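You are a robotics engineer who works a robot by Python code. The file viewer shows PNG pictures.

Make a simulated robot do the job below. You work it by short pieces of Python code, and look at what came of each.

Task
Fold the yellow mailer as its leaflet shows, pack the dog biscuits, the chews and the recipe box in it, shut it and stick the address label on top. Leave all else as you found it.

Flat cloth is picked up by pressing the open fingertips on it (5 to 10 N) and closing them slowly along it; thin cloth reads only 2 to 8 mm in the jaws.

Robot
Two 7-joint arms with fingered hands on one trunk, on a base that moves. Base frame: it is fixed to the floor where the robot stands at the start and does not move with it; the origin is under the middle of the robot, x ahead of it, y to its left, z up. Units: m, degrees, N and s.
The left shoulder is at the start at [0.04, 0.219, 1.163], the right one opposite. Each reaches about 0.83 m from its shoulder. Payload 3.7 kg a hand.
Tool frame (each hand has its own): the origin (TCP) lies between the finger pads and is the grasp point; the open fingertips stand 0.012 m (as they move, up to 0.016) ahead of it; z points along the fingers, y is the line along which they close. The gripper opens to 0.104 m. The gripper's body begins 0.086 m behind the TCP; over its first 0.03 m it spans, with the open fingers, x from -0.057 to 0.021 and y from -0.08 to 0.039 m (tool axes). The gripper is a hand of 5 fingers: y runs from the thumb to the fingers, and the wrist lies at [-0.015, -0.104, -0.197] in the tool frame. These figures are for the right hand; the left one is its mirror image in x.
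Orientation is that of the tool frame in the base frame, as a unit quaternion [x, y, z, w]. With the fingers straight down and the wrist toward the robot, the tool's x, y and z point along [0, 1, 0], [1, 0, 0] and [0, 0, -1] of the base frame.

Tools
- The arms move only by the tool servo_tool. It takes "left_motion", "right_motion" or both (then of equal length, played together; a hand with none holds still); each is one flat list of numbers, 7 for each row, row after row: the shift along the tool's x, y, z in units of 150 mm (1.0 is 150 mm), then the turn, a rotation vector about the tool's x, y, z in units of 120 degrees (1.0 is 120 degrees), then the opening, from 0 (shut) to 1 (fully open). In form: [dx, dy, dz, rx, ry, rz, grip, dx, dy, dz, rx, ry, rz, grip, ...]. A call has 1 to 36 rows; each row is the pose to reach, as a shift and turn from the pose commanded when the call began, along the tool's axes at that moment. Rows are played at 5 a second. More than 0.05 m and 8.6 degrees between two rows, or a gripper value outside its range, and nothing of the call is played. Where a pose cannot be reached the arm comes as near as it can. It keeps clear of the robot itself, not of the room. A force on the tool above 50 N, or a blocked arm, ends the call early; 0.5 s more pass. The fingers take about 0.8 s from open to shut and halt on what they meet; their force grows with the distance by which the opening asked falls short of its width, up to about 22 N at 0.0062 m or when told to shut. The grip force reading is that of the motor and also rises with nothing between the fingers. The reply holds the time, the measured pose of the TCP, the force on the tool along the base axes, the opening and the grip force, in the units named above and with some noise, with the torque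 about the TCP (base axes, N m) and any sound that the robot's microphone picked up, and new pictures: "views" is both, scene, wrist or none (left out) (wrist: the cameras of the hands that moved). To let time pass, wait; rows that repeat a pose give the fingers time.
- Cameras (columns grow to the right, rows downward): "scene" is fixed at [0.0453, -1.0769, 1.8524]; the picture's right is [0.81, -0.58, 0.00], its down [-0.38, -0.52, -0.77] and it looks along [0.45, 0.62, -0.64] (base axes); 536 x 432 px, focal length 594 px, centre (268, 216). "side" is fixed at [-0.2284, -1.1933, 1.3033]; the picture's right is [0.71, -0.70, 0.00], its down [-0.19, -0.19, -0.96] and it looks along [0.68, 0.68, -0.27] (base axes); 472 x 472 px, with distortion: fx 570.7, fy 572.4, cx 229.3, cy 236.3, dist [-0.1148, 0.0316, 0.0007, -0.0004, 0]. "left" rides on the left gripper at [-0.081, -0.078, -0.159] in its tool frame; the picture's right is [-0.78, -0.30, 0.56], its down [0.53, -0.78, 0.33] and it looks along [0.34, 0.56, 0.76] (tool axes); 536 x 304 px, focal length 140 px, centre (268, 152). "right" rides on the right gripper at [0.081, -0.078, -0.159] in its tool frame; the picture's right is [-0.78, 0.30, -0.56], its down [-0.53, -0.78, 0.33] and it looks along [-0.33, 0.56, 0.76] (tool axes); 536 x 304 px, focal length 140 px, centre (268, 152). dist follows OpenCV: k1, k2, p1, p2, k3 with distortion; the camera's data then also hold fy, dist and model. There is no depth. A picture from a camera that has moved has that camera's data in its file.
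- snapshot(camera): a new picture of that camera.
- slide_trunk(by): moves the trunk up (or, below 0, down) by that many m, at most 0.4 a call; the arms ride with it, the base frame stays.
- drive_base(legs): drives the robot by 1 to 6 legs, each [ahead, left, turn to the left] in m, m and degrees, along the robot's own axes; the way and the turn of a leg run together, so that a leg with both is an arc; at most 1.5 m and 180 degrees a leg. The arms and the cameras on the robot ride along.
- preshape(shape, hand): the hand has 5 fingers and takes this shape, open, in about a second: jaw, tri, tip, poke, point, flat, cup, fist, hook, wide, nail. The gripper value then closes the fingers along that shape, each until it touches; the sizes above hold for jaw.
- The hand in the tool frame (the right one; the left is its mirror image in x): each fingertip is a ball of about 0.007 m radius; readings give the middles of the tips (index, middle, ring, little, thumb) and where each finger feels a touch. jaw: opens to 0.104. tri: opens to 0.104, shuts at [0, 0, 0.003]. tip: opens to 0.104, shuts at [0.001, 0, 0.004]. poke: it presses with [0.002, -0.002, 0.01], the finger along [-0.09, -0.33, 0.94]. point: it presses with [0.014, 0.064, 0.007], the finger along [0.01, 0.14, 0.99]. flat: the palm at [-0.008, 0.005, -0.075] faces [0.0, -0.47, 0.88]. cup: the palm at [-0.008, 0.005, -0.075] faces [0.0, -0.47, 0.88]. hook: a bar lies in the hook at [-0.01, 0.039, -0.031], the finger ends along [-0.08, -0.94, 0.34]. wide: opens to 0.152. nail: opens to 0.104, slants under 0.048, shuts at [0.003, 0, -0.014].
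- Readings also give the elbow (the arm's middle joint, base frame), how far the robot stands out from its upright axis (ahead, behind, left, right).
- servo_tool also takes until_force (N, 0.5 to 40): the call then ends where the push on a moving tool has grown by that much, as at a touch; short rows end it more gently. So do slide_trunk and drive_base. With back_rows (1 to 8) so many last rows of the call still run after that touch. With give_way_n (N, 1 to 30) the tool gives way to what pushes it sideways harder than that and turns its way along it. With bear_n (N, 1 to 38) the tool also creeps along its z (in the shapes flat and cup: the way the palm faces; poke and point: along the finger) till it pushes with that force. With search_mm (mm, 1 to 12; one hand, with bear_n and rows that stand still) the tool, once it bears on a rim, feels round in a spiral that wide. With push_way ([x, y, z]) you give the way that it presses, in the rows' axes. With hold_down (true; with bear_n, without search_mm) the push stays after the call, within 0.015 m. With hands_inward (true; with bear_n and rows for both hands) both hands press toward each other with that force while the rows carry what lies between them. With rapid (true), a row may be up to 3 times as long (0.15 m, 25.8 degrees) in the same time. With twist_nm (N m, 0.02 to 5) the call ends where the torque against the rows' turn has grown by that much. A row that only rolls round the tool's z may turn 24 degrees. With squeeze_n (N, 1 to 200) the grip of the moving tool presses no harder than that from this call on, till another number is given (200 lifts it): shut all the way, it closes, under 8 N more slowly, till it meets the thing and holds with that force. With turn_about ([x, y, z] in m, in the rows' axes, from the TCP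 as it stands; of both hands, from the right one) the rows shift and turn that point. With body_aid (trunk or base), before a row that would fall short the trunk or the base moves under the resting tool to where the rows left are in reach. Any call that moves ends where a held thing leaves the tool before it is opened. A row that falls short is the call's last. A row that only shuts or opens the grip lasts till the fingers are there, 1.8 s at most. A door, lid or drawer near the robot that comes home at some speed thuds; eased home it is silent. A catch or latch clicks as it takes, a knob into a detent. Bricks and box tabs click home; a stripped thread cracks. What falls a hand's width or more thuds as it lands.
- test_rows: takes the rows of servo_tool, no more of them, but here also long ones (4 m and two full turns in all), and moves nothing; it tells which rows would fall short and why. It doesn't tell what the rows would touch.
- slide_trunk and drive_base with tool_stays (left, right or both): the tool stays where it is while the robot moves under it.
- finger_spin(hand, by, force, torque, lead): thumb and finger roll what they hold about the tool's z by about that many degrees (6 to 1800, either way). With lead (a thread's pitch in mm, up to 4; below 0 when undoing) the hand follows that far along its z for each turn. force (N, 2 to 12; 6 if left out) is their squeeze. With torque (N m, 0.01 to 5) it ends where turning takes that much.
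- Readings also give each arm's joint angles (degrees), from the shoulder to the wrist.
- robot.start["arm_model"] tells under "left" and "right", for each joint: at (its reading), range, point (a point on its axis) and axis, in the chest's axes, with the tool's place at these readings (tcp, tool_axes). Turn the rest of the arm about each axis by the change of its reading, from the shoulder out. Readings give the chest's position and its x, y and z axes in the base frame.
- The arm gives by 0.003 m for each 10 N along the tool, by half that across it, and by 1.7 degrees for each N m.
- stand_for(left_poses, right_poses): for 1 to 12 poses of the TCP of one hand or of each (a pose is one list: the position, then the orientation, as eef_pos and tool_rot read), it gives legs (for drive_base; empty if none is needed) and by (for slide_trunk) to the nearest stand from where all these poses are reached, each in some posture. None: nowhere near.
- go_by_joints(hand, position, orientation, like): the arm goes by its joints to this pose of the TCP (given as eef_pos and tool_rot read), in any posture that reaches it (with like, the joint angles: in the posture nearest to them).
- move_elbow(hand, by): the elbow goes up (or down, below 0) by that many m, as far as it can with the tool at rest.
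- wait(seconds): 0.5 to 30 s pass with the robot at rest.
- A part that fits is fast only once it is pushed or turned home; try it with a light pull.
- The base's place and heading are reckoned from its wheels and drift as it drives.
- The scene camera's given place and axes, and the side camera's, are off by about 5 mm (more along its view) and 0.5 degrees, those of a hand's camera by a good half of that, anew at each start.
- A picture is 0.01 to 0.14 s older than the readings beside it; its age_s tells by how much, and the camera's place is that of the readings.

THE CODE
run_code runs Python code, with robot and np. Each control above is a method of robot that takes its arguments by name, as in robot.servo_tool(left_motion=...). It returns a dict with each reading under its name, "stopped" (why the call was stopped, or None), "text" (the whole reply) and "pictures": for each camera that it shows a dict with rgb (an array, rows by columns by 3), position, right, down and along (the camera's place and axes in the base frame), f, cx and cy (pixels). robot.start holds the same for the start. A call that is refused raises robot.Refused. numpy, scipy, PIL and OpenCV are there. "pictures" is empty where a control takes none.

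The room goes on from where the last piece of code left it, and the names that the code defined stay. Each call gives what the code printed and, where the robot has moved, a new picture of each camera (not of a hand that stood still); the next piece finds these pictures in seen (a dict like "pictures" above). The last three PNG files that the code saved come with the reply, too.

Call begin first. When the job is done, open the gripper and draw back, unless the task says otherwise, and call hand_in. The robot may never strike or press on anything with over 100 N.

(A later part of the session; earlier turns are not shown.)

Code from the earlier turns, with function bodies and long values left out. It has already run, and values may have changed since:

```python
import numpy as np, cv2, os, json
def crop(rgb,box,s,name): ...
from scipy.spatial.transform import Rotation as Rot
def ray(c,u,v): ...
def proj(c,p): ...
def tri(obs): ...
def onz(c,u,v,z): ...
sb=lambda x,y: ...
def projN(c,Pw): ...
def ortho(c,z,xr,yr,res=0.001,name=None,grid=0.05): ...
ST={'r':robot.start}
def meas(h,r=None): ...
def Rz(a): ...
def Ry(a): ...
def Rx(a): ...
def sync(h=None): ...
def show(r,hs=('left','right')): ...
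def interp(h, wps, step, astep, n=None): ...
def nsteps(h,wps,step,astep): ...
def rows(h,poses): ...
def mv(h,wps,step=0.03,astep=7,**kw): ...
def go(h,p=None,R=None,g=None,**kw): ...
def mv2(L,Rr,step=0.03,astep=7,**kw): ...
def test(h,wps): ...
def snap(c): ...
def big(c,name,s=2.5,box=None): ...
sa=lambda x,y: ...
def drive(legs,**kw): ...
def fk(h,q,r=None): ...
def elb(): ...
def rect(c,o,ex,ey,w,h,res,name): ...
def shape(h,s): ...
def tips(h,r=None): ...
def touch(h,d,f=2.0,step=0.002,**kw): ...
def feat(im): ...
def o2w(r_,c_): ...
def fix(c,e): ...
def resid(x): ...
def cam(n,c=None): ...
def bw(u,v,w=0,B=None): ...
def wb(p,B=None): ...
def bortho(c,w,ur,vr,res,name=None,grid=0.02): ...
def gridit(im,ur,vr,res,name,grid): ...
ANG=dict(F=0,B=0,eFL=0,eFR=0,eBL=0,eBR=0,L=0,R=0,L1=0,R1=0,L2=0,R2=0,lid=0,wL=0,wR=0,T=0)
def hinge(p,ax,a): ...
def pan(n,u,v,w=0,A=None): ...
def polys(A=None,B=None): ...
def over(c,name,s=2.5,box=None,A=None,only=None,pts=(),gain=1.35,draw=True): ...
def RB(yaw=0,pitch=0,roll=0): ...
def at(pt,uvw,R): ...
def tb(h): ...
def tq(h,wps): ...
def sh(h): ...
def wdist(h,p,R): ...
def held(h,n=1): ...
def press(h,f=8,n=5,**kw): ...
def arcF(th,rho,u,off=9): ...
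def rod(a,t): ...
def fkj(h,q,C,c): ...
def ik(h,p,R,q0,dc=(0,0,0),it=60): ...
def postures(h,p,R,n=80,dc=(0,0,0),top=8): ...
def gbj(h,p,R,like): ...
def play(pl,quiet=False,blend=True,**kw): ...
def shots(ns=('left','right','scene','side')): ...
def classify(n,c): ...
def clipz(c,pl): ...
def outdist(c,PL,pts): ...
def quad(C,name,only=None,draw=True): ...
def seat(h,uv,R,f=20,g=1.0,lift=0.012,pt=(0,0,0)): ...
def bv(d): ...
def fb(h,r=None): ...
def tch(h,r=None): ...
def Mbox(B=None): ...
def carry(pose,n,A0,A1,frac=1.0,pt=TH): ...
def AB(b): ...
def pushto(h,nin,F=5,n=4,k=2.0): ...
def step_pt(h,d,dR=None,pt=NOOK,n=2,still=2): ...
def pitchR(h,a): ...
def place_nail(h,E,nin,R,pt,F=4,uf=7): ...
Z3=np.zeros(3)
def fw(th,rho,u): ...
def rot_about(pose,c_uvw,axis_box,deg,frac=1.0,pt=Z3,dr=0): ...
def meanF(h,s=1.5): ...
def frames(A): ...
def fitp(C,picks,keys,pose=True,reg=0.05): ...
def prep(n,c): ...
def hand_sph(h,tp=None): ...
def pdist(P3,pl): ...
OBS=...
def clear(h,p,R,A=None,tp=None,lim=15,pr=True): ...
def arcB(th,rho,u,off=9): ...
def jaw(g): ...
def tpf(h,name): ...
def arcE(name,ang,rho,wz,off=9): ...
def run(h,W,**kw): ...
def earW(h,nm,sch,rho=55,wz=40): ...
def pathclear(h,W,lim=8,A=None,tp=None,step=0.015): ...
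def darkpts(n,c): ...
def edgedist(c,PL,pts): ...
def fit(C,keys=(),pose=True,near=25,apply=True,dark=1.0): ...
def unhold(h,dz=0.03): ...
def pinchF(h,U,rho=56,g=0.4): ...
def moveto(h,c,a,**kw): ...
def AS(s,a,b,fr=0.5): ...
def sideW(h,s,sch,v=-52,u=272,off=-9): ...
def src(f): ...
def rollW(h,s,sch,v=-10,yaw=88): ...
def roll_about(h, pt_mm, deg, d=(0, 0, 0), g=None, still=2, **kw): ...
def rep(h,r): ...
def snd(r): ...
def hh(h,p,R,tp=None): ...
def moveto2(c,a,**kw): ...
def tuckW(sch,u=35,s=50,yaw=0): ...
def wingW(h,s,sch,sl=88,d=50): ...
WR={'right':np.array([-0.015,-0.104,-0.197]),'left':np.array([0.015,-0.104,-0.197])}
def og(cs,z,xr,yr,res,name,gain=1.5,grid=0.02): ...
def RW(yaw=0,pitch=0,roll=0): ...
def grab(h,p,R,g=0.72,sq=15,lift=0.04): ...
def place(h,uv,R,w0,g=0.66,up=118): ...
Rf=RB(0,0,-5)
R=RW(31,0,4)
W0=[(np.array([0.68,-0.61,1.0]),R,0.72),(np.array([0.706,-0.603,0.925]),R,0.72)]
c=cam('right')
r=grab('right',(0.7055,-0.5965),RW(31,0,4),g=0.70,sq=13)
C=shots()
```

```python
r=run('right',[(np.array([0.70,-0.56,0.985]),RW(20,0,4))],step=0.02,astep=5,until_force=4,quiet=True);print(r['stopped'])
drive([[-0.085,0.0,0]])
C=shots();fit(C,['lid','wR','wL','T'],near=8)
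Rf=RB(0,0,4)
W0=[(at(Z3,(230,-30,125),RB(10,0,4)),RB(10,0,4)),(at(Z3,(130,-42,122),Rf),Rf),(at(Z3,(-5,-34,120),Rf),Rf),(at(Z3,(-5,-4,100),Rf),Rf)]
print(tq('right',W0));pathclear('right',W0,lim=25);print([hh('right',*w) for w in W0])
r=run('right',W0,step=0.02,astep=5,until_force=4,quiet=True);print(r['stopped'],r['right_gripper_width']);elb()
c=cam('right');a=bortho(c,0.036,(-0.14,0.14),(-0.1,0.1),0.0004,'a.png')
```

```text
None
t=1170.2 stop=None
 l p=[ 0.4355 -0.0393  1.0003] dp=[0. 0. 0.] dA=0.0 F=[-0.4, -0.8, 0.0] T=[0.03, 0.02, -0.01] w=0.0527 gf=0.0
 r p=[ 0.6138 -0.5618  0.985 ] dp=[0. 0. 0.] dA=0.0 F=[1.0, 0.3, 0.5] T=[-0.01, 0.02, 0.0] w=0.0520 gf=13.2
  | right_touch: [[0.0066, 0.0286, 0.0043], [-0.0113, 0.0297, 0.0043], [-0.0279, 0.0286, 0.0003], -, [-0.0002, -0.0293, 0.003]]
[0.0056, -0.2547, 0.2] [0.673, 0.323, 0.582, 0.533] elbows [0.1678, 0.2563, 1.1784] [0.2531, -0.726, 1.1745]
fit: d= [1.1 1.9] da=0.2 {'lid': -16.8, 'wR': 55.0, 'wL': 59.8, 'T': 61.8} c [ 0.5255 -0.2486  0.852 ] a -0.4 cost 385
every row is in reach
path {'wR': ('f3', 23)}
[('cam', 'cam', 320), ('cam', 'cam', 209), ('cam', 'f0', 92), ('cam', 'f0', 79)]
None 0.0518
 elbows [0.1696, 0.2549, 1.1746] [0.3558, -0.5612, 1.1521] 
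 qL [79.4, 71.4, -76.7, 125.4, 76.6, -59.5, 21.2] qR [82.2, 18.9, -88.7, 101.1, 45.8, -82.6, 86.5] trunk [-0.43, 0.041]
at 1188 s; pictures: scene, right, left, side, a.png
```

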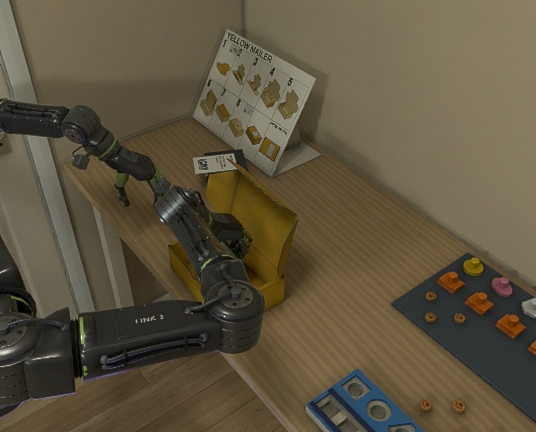

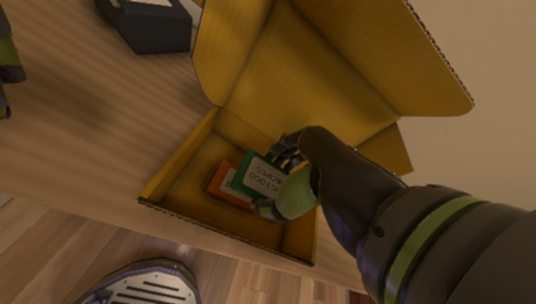

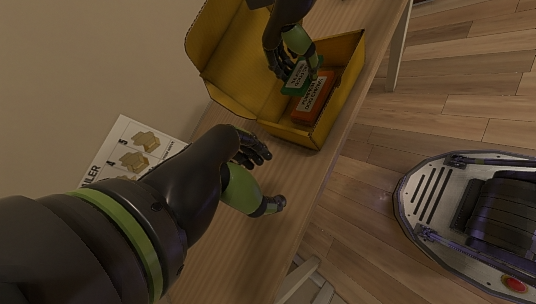

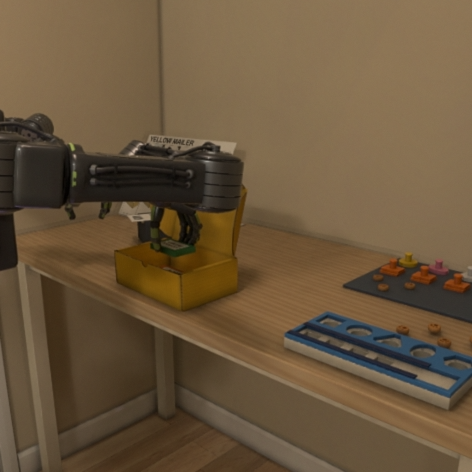

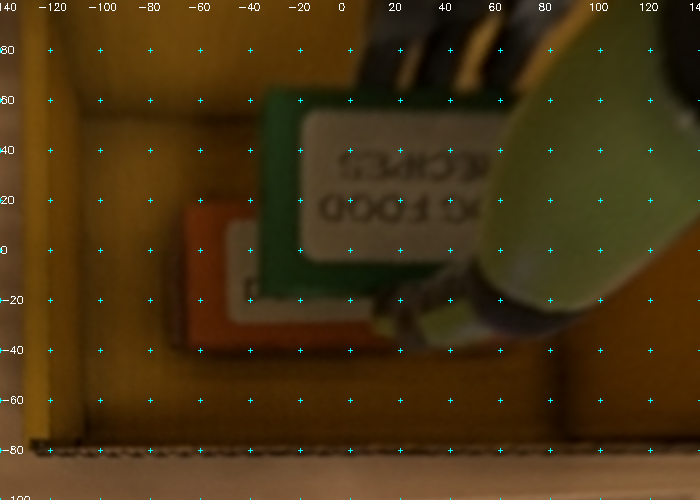

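```python
place('right',(-4,-6),Rf,48,g=0.66)
R2=RB(35,10)
W0=[(at(Z3,(120,-50,135),Rf),Rf),(at(Z3,(210,-40,160),R2),R2,0.5)]
pathclear('right',W0,lim=25)
r=run('right',W0,step=0.02,astep=5,until_force=4,quiet=True);print(r['stopped'],snd(r))
C=shots();fit(C,['lid','wR','wL','T'],near=8);quad(C,'q.png',draw=False)
a=bortho(C['right'],0.049,(-0.14,0.14),(-0.1,0.1),0.0004,'a.png')
```

```text
None
t=1192.4 stop=stopped in row 9 (right hand): the force on the tool changed by as much as was asked; the commanded pose now lies on the row's line, as far along as the tool got
 r p=[ 0.522  -0.2444  0.8991] dp=[0. 0. 0.] dA=0.0 F=[-0.4, 0.4, 0.8] T=[-0.01, 0.03, -0.01] w=0.0518 gf=13.7
  | right_touch: [[0.0056, 0.0291, 0.0036], [-0.0113, 0.0289, 0.0034], [-0.0285, 0.028, -0.0002], -, [0.0001, -0.0286, 0.0026]]
  | right joints allow a turn about the tool's z of: [120.0, -160.0]
  | stopped in row 9 (right hand): the force on the tool changed by as much as was asked; the commanded pose now lies on the row's line, as far along as the tool got
[-4.2 -3.5 47.1]  [[0.0056, 0.0291, 0.0036], [-0.0113, 0.0289, 0.0034], [-0.0285, 0.028, -0.0002], -, [0.0001, -0.0286, 0.0026]] ["stopped in row 9 (right hand): the force on the tool changed by as much as was asked; the commanded pose now lies on the row's line, as far along as the tool got"]
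0.0675 - []
None []
path {}
None []
fit: d= [-0.2 -1.4] da=0.0 {'lid': -16.4, 'wR': 57.6, 'wL': 58.1, 'T': 61.6} c [ 0.5253 -0.25    0.852 ] a -0.3 cost 453
at 1208 s; pictures: scene, right, side, q.png, a.png
```

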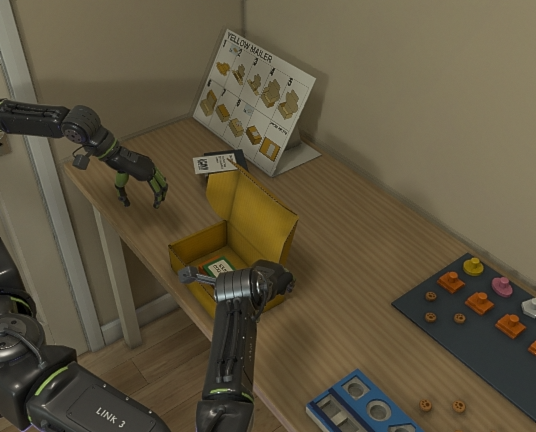

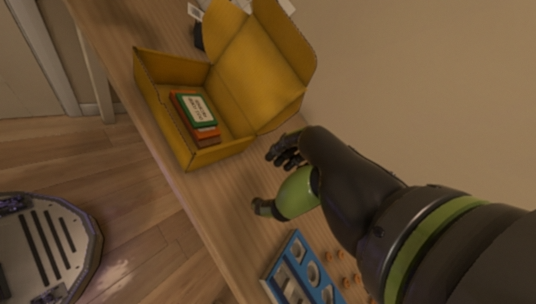

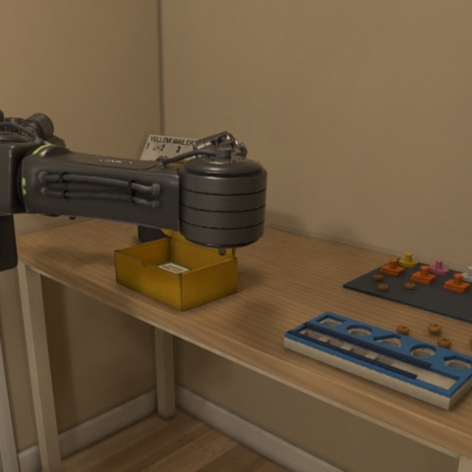

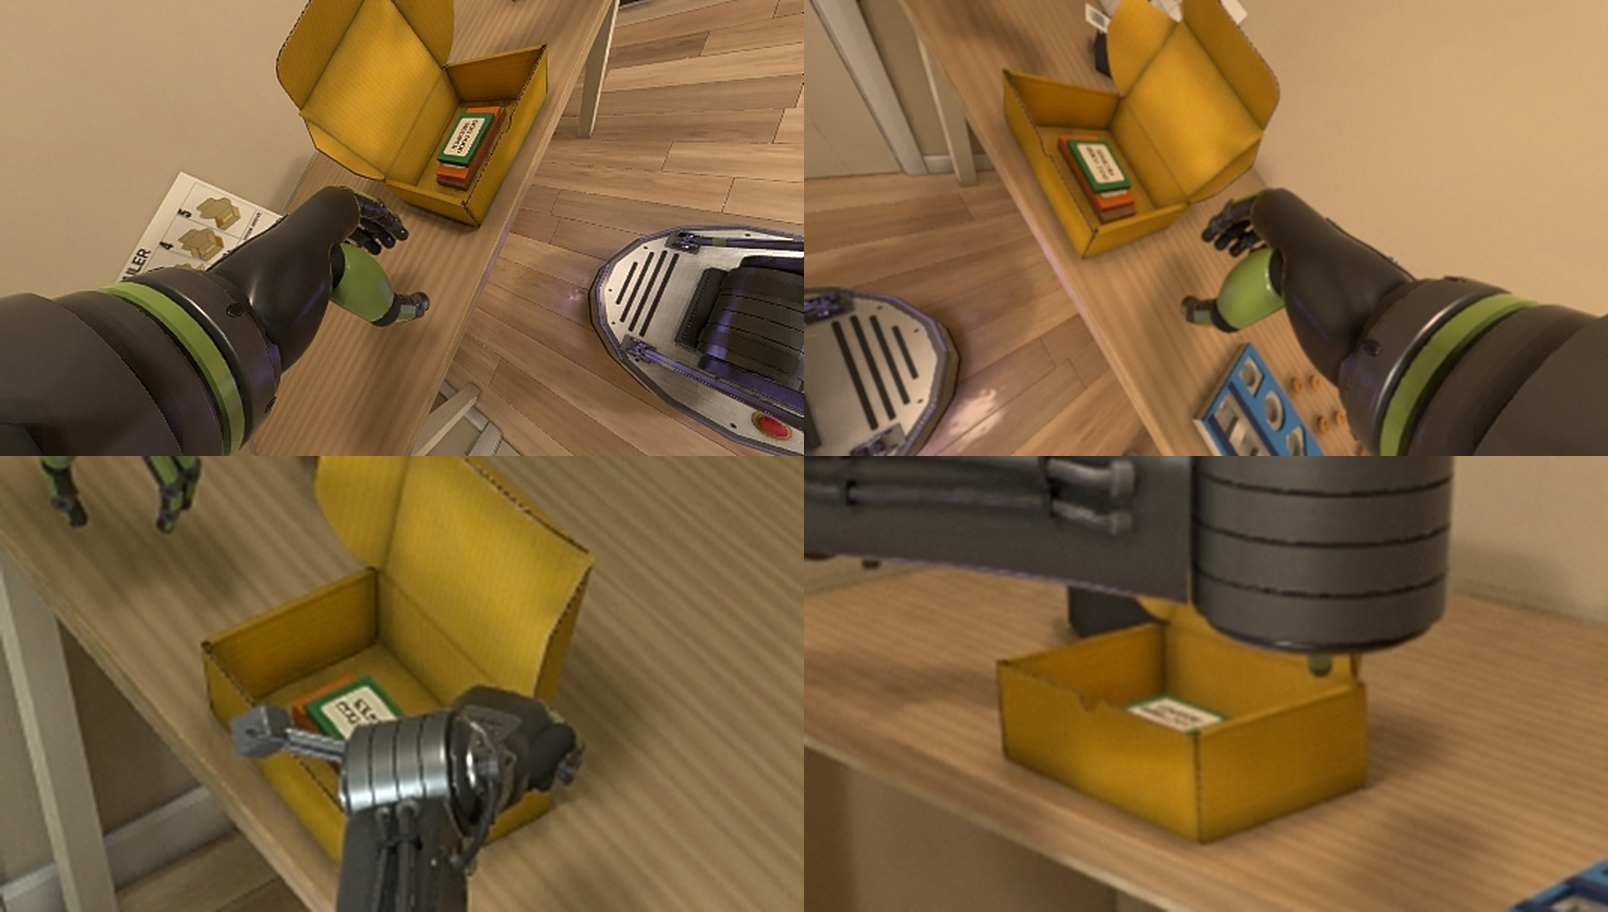

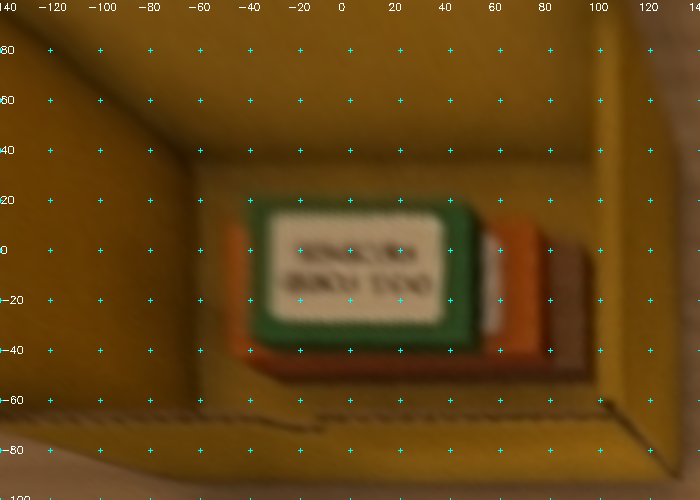

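```python
shape('right','tip');shape('left','tip')
r=mv2([(None,None,0.4)]*3,[(None,None,0.4)]*3,views='none',quiet=True)
tpT={h:np.array(ST['r'][h+'_fingertips']) for h in('left','right')};print(tpT)
def wingR(s,psi,beta):
    sg=1 if s=='R' else -1;n='w'+s;A2=dict(ANG,B=90,lid=beta,**{n:psi});o=pan(n,sg*107.5,240,0,A2)
    z=bv(-(pan(n,sg*108.5,240,0,A2)-o)*1000);y=bv(-(pan(n,sg*107.5,240,1,A2)-o)*1000)
    return Rot.from_matrix(np.stack([np.cross(y,z),y,z],1))
def wingP(s,th,lam,psi,beta,sl=102,d=48,dw=0):
    sg=1 if s=='R' else -1;n='w'+s;R=wingR(s,psi,beta)
    return (at((0,0,0.004),pan(n,sg*(107.5+d),154+sl,0,dict(ANG,lid=lam,**{n:th}))*1000+[0,0,dw],R),R)
l0=ANG['lid']
schC=[(58,l0,48,-30),(78,l0+2,56,-30),(96,l0+6,62,-30),(96,5,62,-27),(96,18,62,-23),(96,30,62,-19),(96,42,62,-15)]
HS={'left':'L','right':'R'}
WC={h:[wingP(HS[h],*s_) for s_ in schC] for h in HS}
for h in HS:
    p,R=WC[h][0];W0=[(p+R.apply([0,0,-0.06])+[0,0,0.0],R,0.4),(p,R,0.4)]
    print(h,tq(h,W0+WC[h]));pathclear(h,W0,lim=15)
    tp0=tpT[h].copy();tp0[0]=[0,0.008,0.004];tp0[4]=[0,-0.008,0.004]
    for w,s_ in zip(WC[h],schC):print(np.round(wb(w[0])*1000),clear(h,*w,A=dict(ANG,wL=s_[0],wR=s_[0],lid=s_[1]),tp=tp0,pr=False),round(wdist(h,*w),2),np.round(wb(w[0]+w[1].apply(WR[h]))*1000))
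```

```text
tip 0.1006 [[0.0003, 0.0579, 0.003], [-0.0099, -0.0042, -0.0439], [-0.0247, -0.007, -0.0526], [-0.0367, -0.0087, -0.0573], [0.0001, -0.0589, 0.0025]]
tip 0.0927 [[-0.002, 0.0575, 0.0022], [0.009, -0.0035, -0.0433], [0.025, -0.0084, -0.051], [0.0374, -0.0091, -0.0577], [0.0, -0.0594, 0.0019]]
{'left': array([[ 0.0003,  0.0285,  0.0026],
       [ 0.0085, -0.0039, -0.0468],
       [ 0.0256, -0.0066, -0.0553],
       [ 0.0359, -0.008 , -0.0609],
       [-0.0001, -0.0292,  0.0035]]), 'right': array([[ 0.0004,  0.0274,  0.0042],
       [-0.0093, -0.0032, -0.0475],
       [-0.0249, -0.0071, -0.0547],
       [-0.0372, -0.0088, -0.0615],
       [-0.0002, -0.0295,  0.0028]])}
left every row is in reach
path {}
[-136.   64.  188.] {'wL': ('th', 0)} 0.35 [-190. -130.  283.]
[-120.   54.  189.] {'wL': ('th', -4)} 0.34 [-144. -145.  287.]
[-104.   45.  188.] {'wL': ('th', -7)} 0.34 [-105. -155.  286.]
[-104.   17.  176.] {'wL': ('th', -9)} 0.32 [-105. -188.  264.]
[-104.   -3.  161.] {'wL': ('th', -9)} 0.3 [-105. -214.  234.]
[-104.  -19.  143.] {'wL': ('th', -8)} 0.3 [-105. -234.  201.]
[-104.  -30.  122.] {'wL': ('th', -8)} 0.31 [-105. -249.  165.]
right every row is in reach
path {}
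[136.  64. 188.] {'wR': ('th', 0)} 0.35 [ 190. -130.  283.]
[120.  54. 189.] {'wR': ('th', -4)} 0.34 [ 144. -145.  287.]
[104.  45. 188.] {'wR': ('th', -7)} 0.34 [ 105. -155.  286.]
[104.  17. 176.] {'wR': ('th', -9)} 0.32 [ 105. -188.  264.]
[104.  -3. 161.] {'wR': ('th', -9)} 0.31 [ 105. -214.  234.]
[104. -19. 143.] {'wR': ('th', -8)} 0.3 [ 105. -234.  201.]
[104. -30. 122.] {'wR': ('th', -8)} 0.31 [ 105. -249.  165.]
at 1211 s; pictures: scene, right, left, side
```

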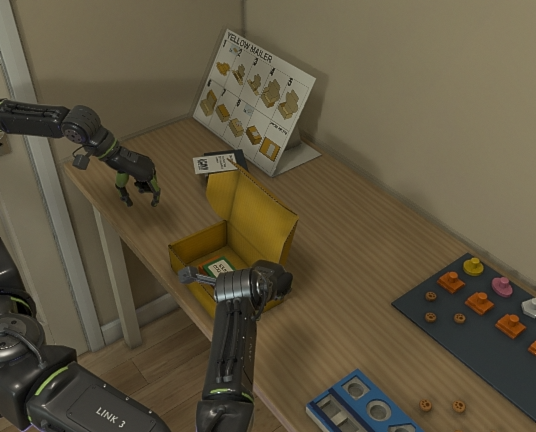

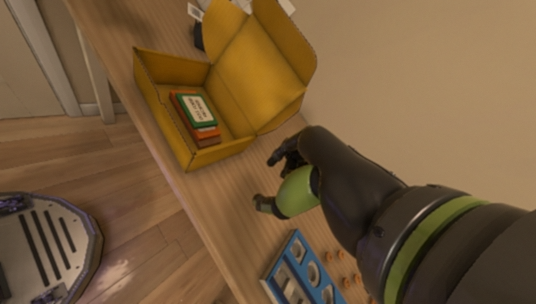

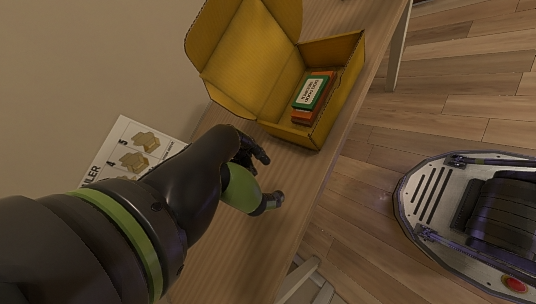

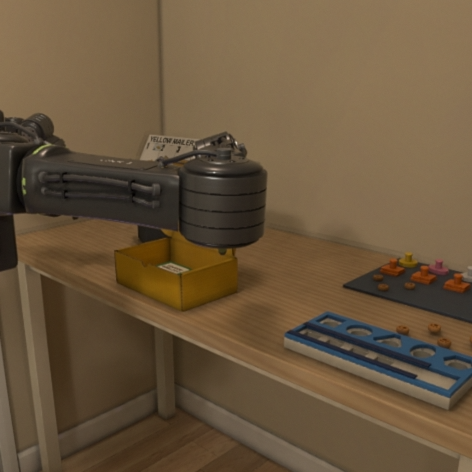

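```python
schC=[(58,l0,50,-30),(78,l0+2,60,-30),(96,l0+6,68,-30),(96,5,68,-27),(96,18,68,-23),(96,30,68,-19),(96,42,68,-15)]
WC={h:[wingP(HS[h],*s_) for s_ in schC] for h in HS}
W0={h:[(WC[h][0][0]+WC[h][0][1].apply([0,0,-0.06]),WC[h][0][1],0.4),(*WC[h][0],0.4)] for h in HS}
for h in HS:print(tq(h,W0[h]+WC[h]))
r=mv2(W0['left'][:1],W0['right'][:1],step=0.02,astep=6,views='none',quiet=True,until_force=4);print(r['stopped'],snd(r));elb()
r=mv2(W0['left'][1:],W0['right'][1:],step=0.01,views='none',quiet=True,until_force=3);print(r['stopped'],tch('left'),tch('right'))
C=shots();fit(C,['lid','wR','wL','T'],near=8);quad(C,'q2.png',only=['lid','wL','wR','T','F','L','R'])
print(tb('left')[[0,4]],tb('right')[[0,4]])
```

```text
every row is in reach
every row is in reach
None []
 elbows [0.2086, 0.2231, 1.1132] [0.2248, -0.7318, 1.1149] 
 qL [60.7, 58.8, -63.2, 128.0, 25.9, -70.6, 157.1] qR [62.0, 56.5, -64.7, 129.0, 24.3, -74.3, 159.4] trunk [-0.428, 0.043]
None - -
fit: d= [0.5 0. ] da=0.3 {'lid': -15.2, 'wR': 55.7, 'wL': 55.2, 'T': 59.7} c [ 0.5259 -0.25    0.852 ] a -0.0 cost 244
[[-155.5   80.7  177.3]
 [-111.    48.9  195.6]] [[155.6  81.5 176.7]
 [112.5  49.  195.8]]
at 1220 s; pictures: scene, right, left, side, q2.png
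```

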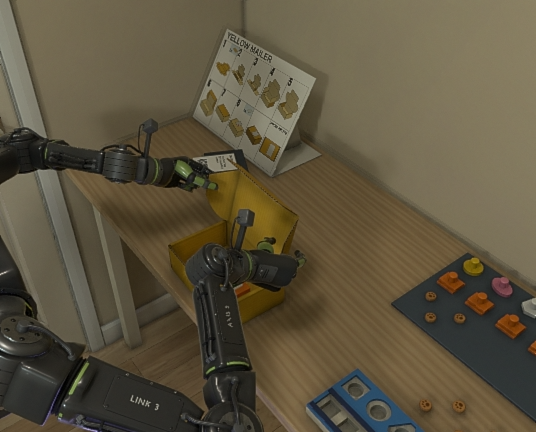

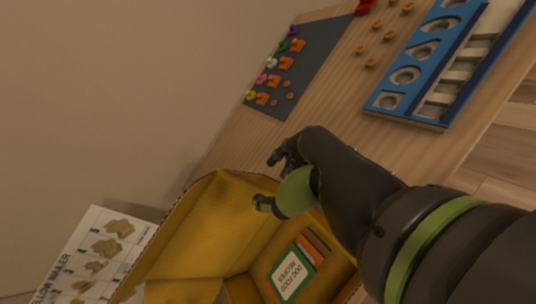

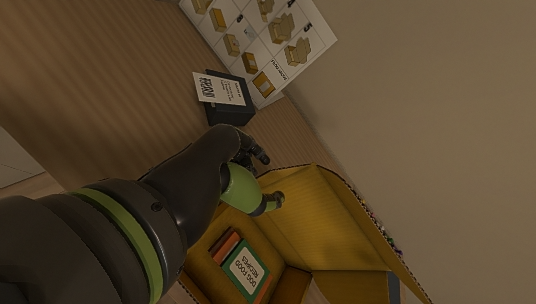

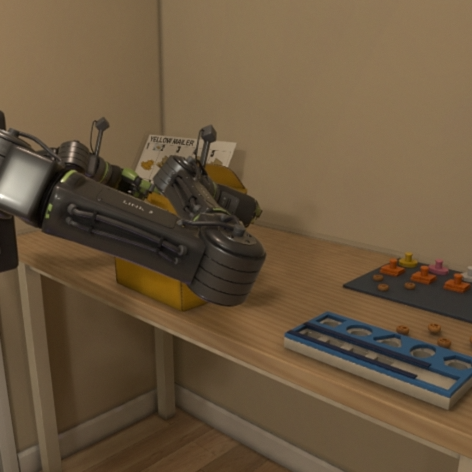

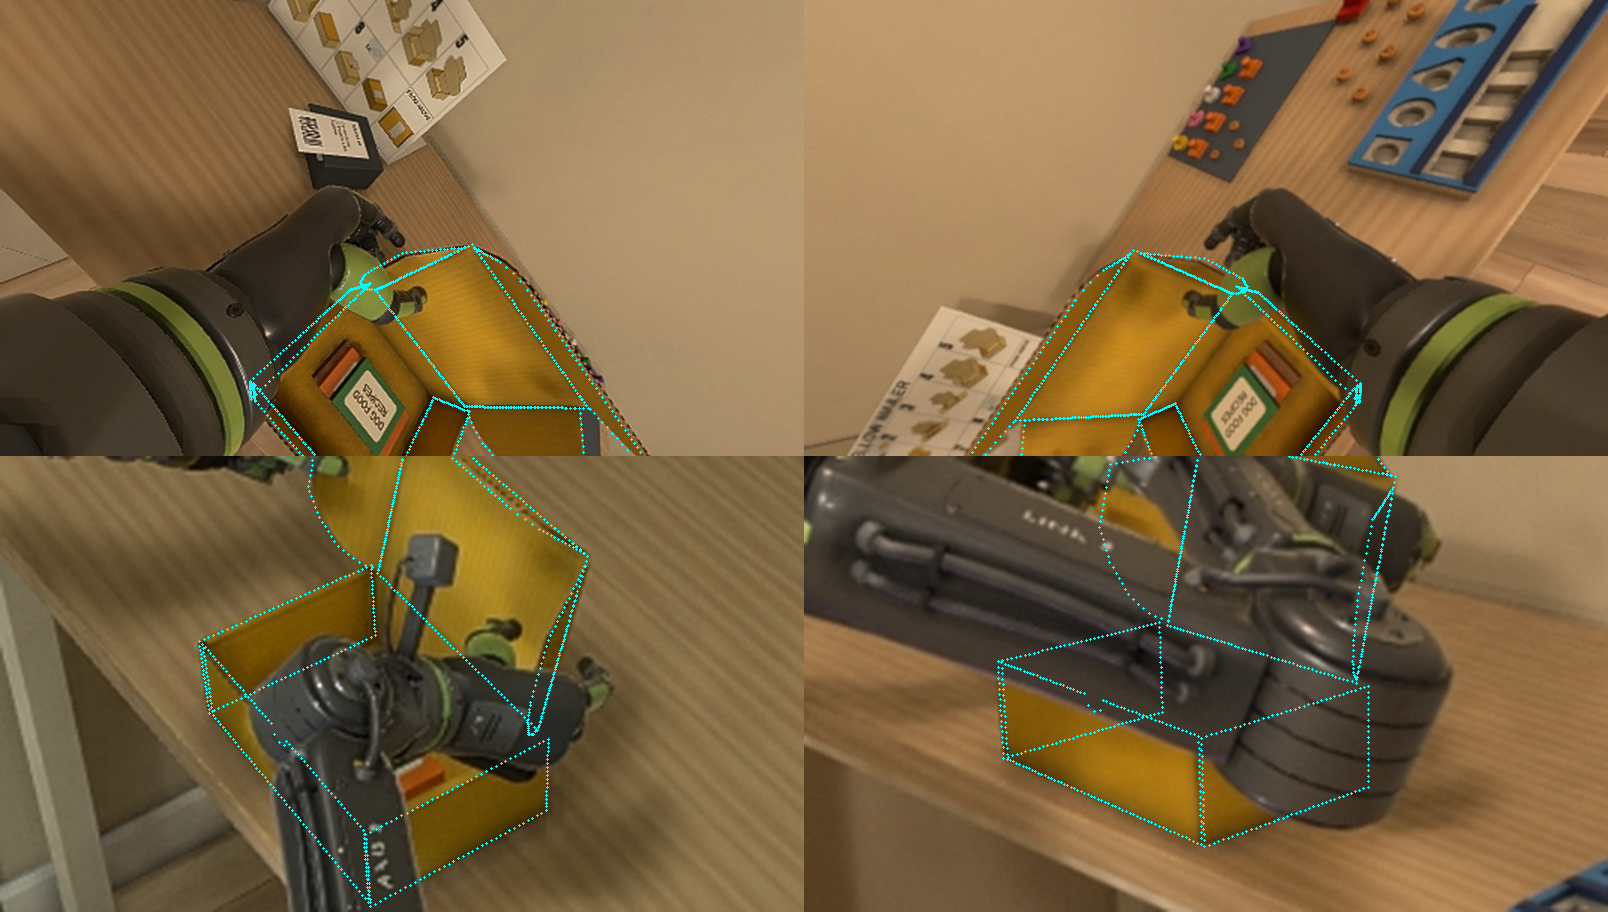

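```python
def rep2(r): print(r['stopped'],'L',np.round(tb('left')[[0,4]].mean(0),1),fb('left'),r['left_gripper_width'],'R',np.round(tb('right')[[0,4]].mean(0),1),fb('right'),r['right_gripper_width'],snd(r))
g3=[(None,None,0.2),(None,None,0.0),(None,None,0.0)]
r=mv2(g3,g3,views='none',quiet=True,squeeze_n=12,blend=False);rep2(r)
WC={h:[wingP(HS[h],*s_) for s_ in schC] for h in HS}
for i in (1,2,3):
    r=mv2([WC['left'][i]],[WC['right'][i]],step=0.005,astep=3,views='none',quiet=True,blend=False,until_force=10);rep2(r)
    if r['stopped']:break
ANG.update(wL=schC[i][0],wR=schC[i][0],lid=schC[i][1])
C=shots();quad(C,'q2.png',only=['lid','wL','wR','T','F','L','R']);elb()
```

```text
None L [-134.8   68.2  186.6] [-1.4  1.2  0.9] 0.003 R [134.6  66.2 187.3] [ 1.3 -0.2 -0.8] 0.0 []
None L [-119.8   57.8  189.4] [-3.4 -0.3 -1.7] 0.0027 R [118.6  57.  188.4] [ 2.4  0.8 -0.1] 0.0 []
None L [-106.9   49.2  188.2] [-4.1  0.4 -0.8] 0.0027 R [104.   48.5 188.6] [ 4.9 -0.3  0.1] 0.0 []
None L [-106.1   22.6  179.2] [-4.9 -0.2  1.8] 0.003 R [102.5  21.5 179.8] [3.1 1.5 4. ] 0.0 []
 elbows [0.261, 0.0816, 0.9895] [0.2635, -0.5789, 0.9773] 
 qL [44.3, 25.0, -55.7, 123.6, -10.8, -105.8, 147.8] qR [42.6, 21.6, -54.7, 122.7, -14.1, -106.8, 145.9] trunk [-0.428, 0.043]
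at 1229 s; pictures: scene, right, left, side, q2.png
```

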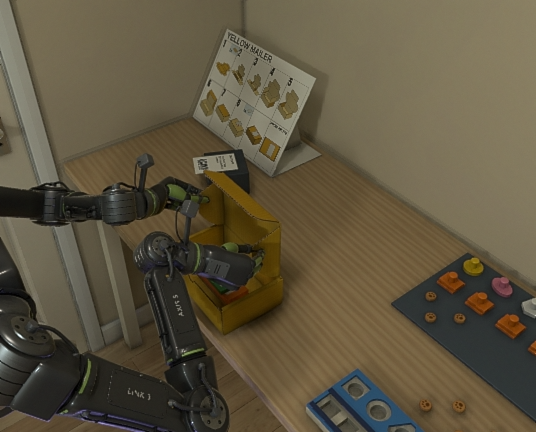

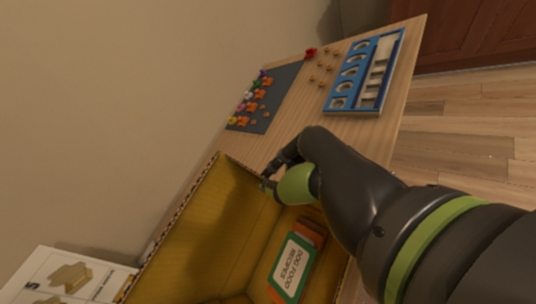

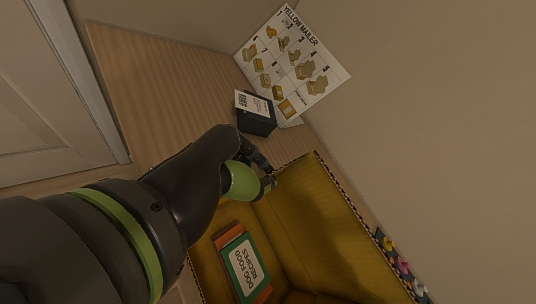

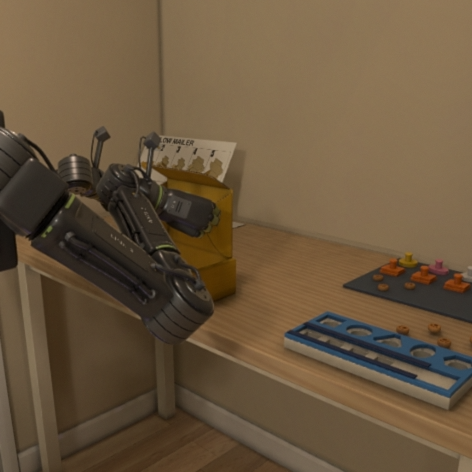

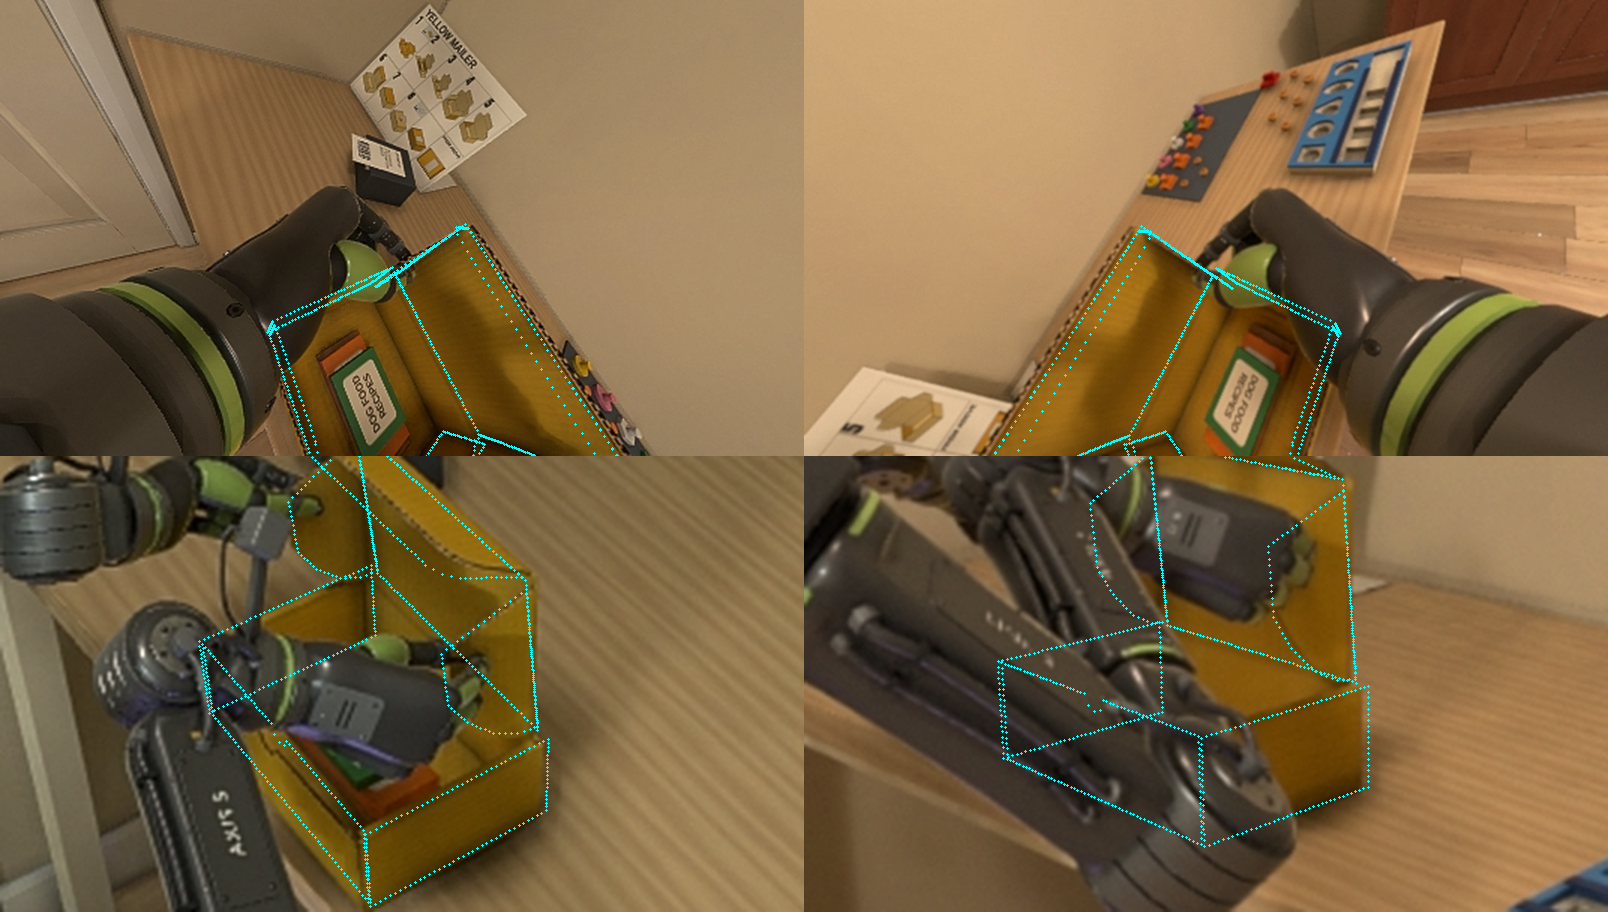

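```python
fit(C,['lid','wL','wR','T'],near=8)
print({h:np.round(tb(h)[[0,4]].mean(0),1) for h in HS})
def lidstep(lam,beta,th=96,sl=102,d=48,dw=0,hs=('left','right')):
    w={h:wingP(HS[h],th,lam,68,beta,sl=sl,d=d,dw=dw) for h in hs}
    if len(hs)==2:r=mv2([w['left']],[w['right']],step=0.004,astep=3,views='none',quiet=True,blend=False,until_force=10)
    else:r=mv(hs[0],[w[hs[0]]],step=0.004,astep=3,views='none',quiet=True,blend=False,until_force=10)
    rep2(r);ANG.update(lid=lam);return r
for lam,beta in ((14,-24),(22,-22),(30,-19)):
    r=lidstep(lam,beta,dw=1)
    if r['stopped']:break
C=shots();quad(C,'q.png',draw=False);quad(C,'q2.png',only=['lid','wL','wR','T','F','L','R']);elb()
```

```text
fit: d= [-7.9 -0.1] da=0.7 {'lid': 0.2, 'wL': 101.7, 'wR': 89.5, 'T': 59.8} c [ 0.5179 -0.2501  0.852 ] a 0.7 cost 290
{'left': array([-105.8,   31.8,  179.2]), 'right': array([102.8,  28.1, 179.8])}
None L [-106.6    7.2  171.4] [-4.   0.4 -0.3] 0.0028 R [102.9   5.6 169.2] [4.3 0.4 3.3] 0.0 []
None L [-105.6   -3.3  161.9] [-4.6  1.3  2.3] 0.0029 R [102.4  -4.6 159.8] [ 4.9 -0.5  0.2] 0.0 []
None L [-107.   -14.   150.6] [-4.7  0.7  5.6] 0.0031 R [103.7 -15.2 150. ] [ 4.8 -0.1  0.2] 0.0 []
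 elbows [0.1856, 0.0671, 0.9235] [0.1832, -0.5721, 0.9168] 
 qL [24.6, 22.3, -53.2, 128.6, -34.8, -97.1, 145.4] qR [22.8, 20.3, -52.7, 127.6, -36.4, -95.0, 144.4] trunk [-0.428, 0.043]
at 1233 s; pictures: scene, right, left, side, q.png, q2.png
```

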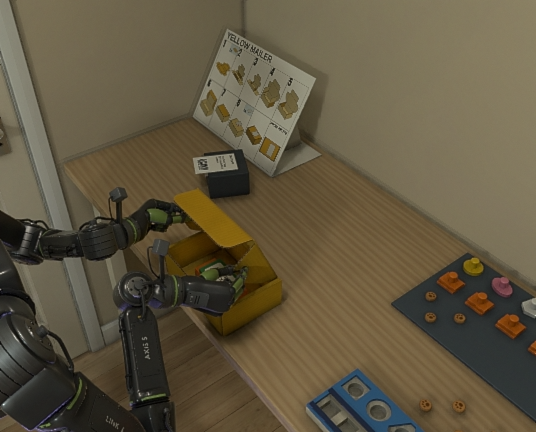

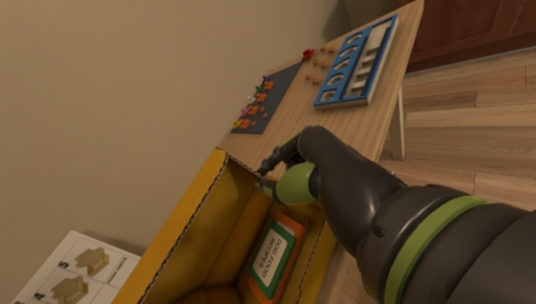

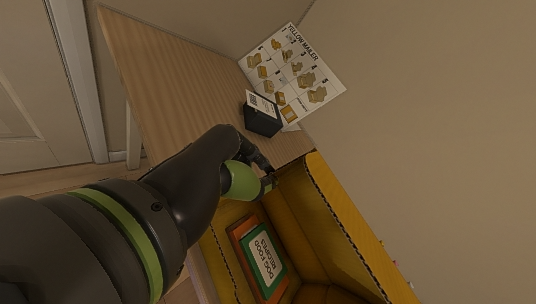

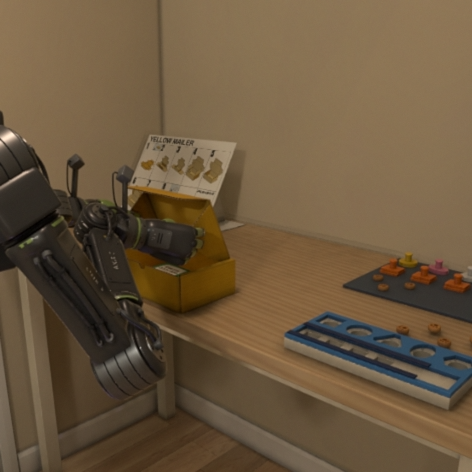

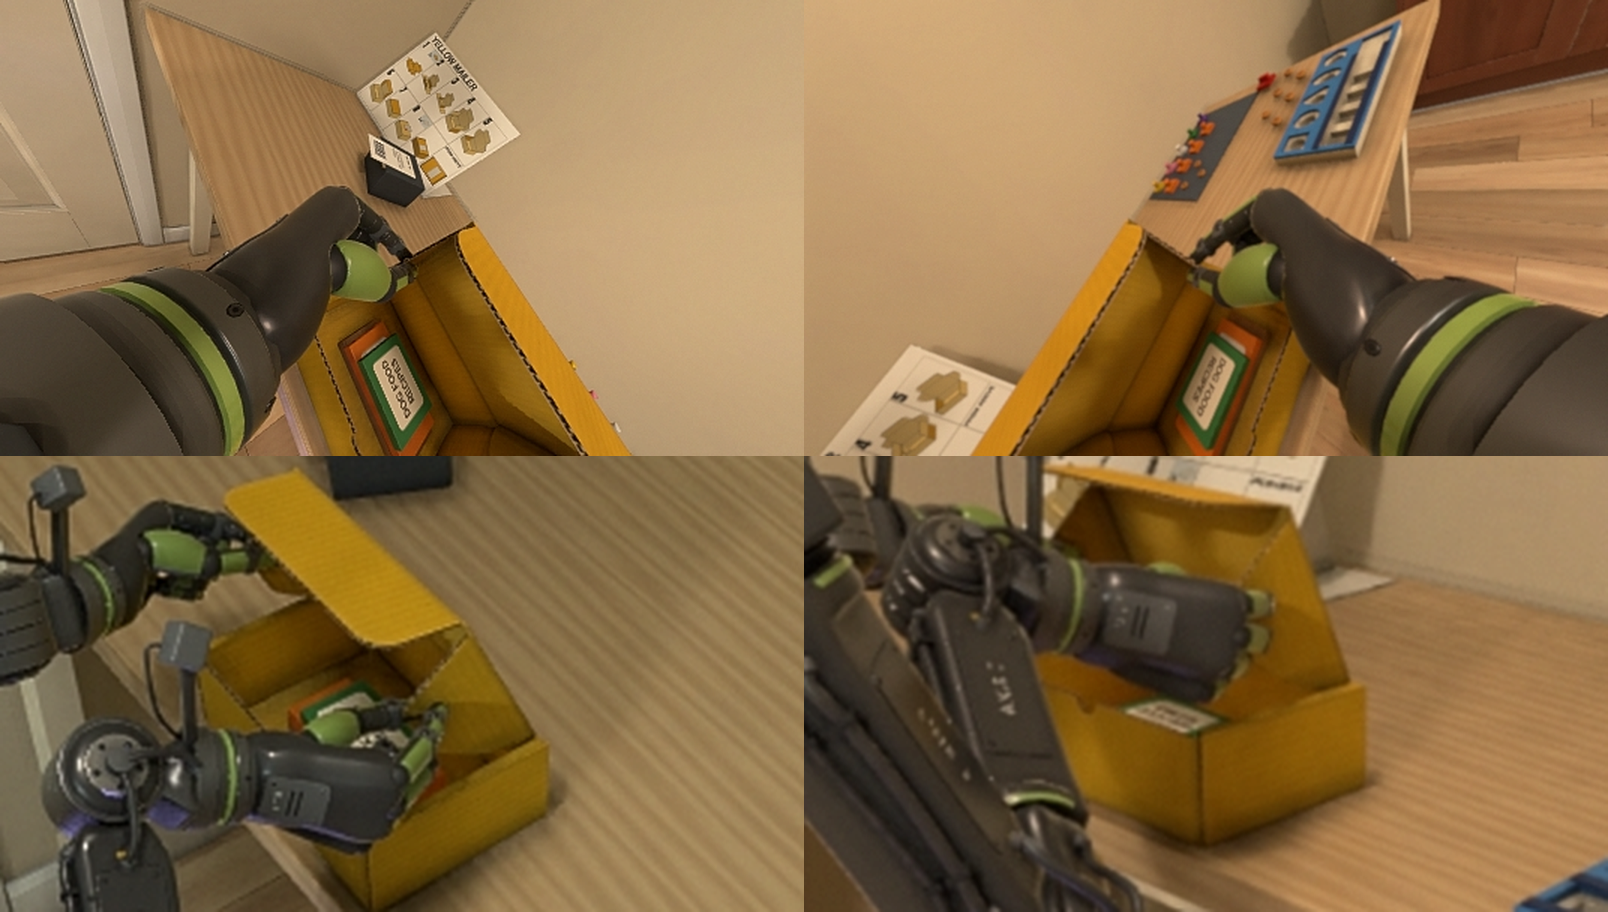

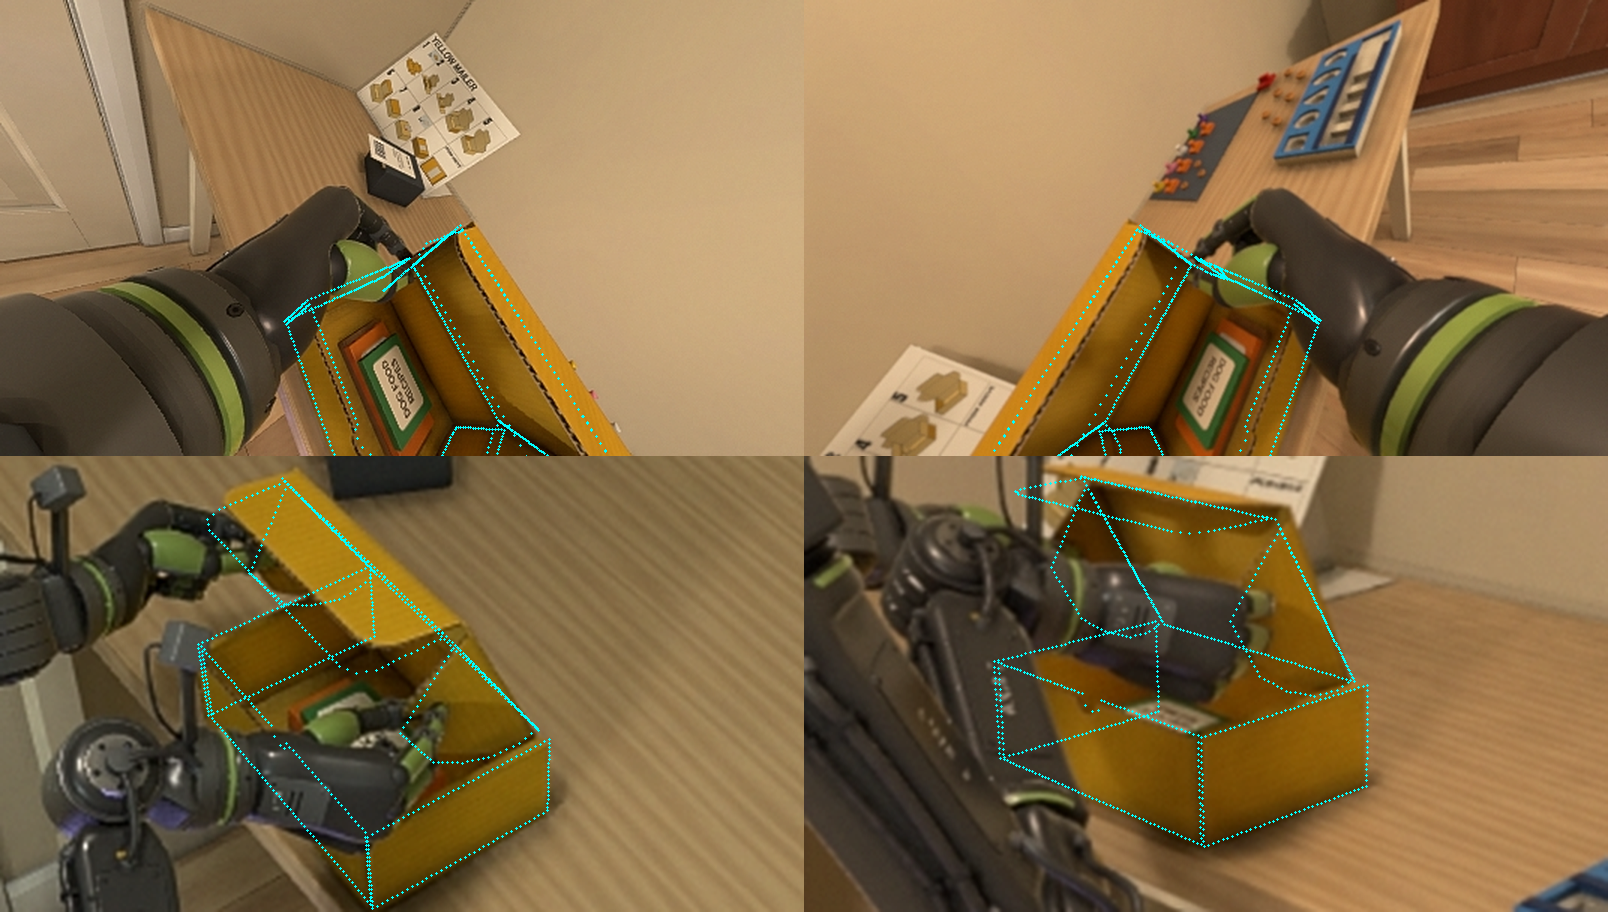

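```python
ANG.update(lid=24,wL=95,wR=95)
fit(C,['lid','T'],near=8)
def sd(h):
    P=tb(h)[[0,4]].mean(0);l=np.radians(ANG['lid']);o=pan('lid',0,154,0)*1000;v,w=P[1]-o[1],P[2]-o[2]
    return round(-v*np.sin(l)+w*np.cos(l),1),round(-v*np.cos(l)-w*np.sin(l),1),P[0]
print(sd('left'),sd('right'),pan('lid',0,154,0)*1000)
quad(C,'q2.png',only=['lid','wL','wR','T','F','L','R']);big(C['scene'],'a.png',8,(165,175,295,335));big(C['side'],'b.png',8,(140,180,250,300))
```

```text
fit: d= [-4.7 -1.2] da=0.6 {'lid': 24.2, 'T': 55.5} c [ 0.5133 -0.2513  0.852 ] a 1.3 cost 314
(np.float64(102.1), np.float64(47.6), np.float64(-108.2)) (np.float64(102.9), np.float64(50.9), np.float64(102.5)) [ 0. 77. 77.]
at 1233 s; pictures: q2.png, a.png, b.png
```

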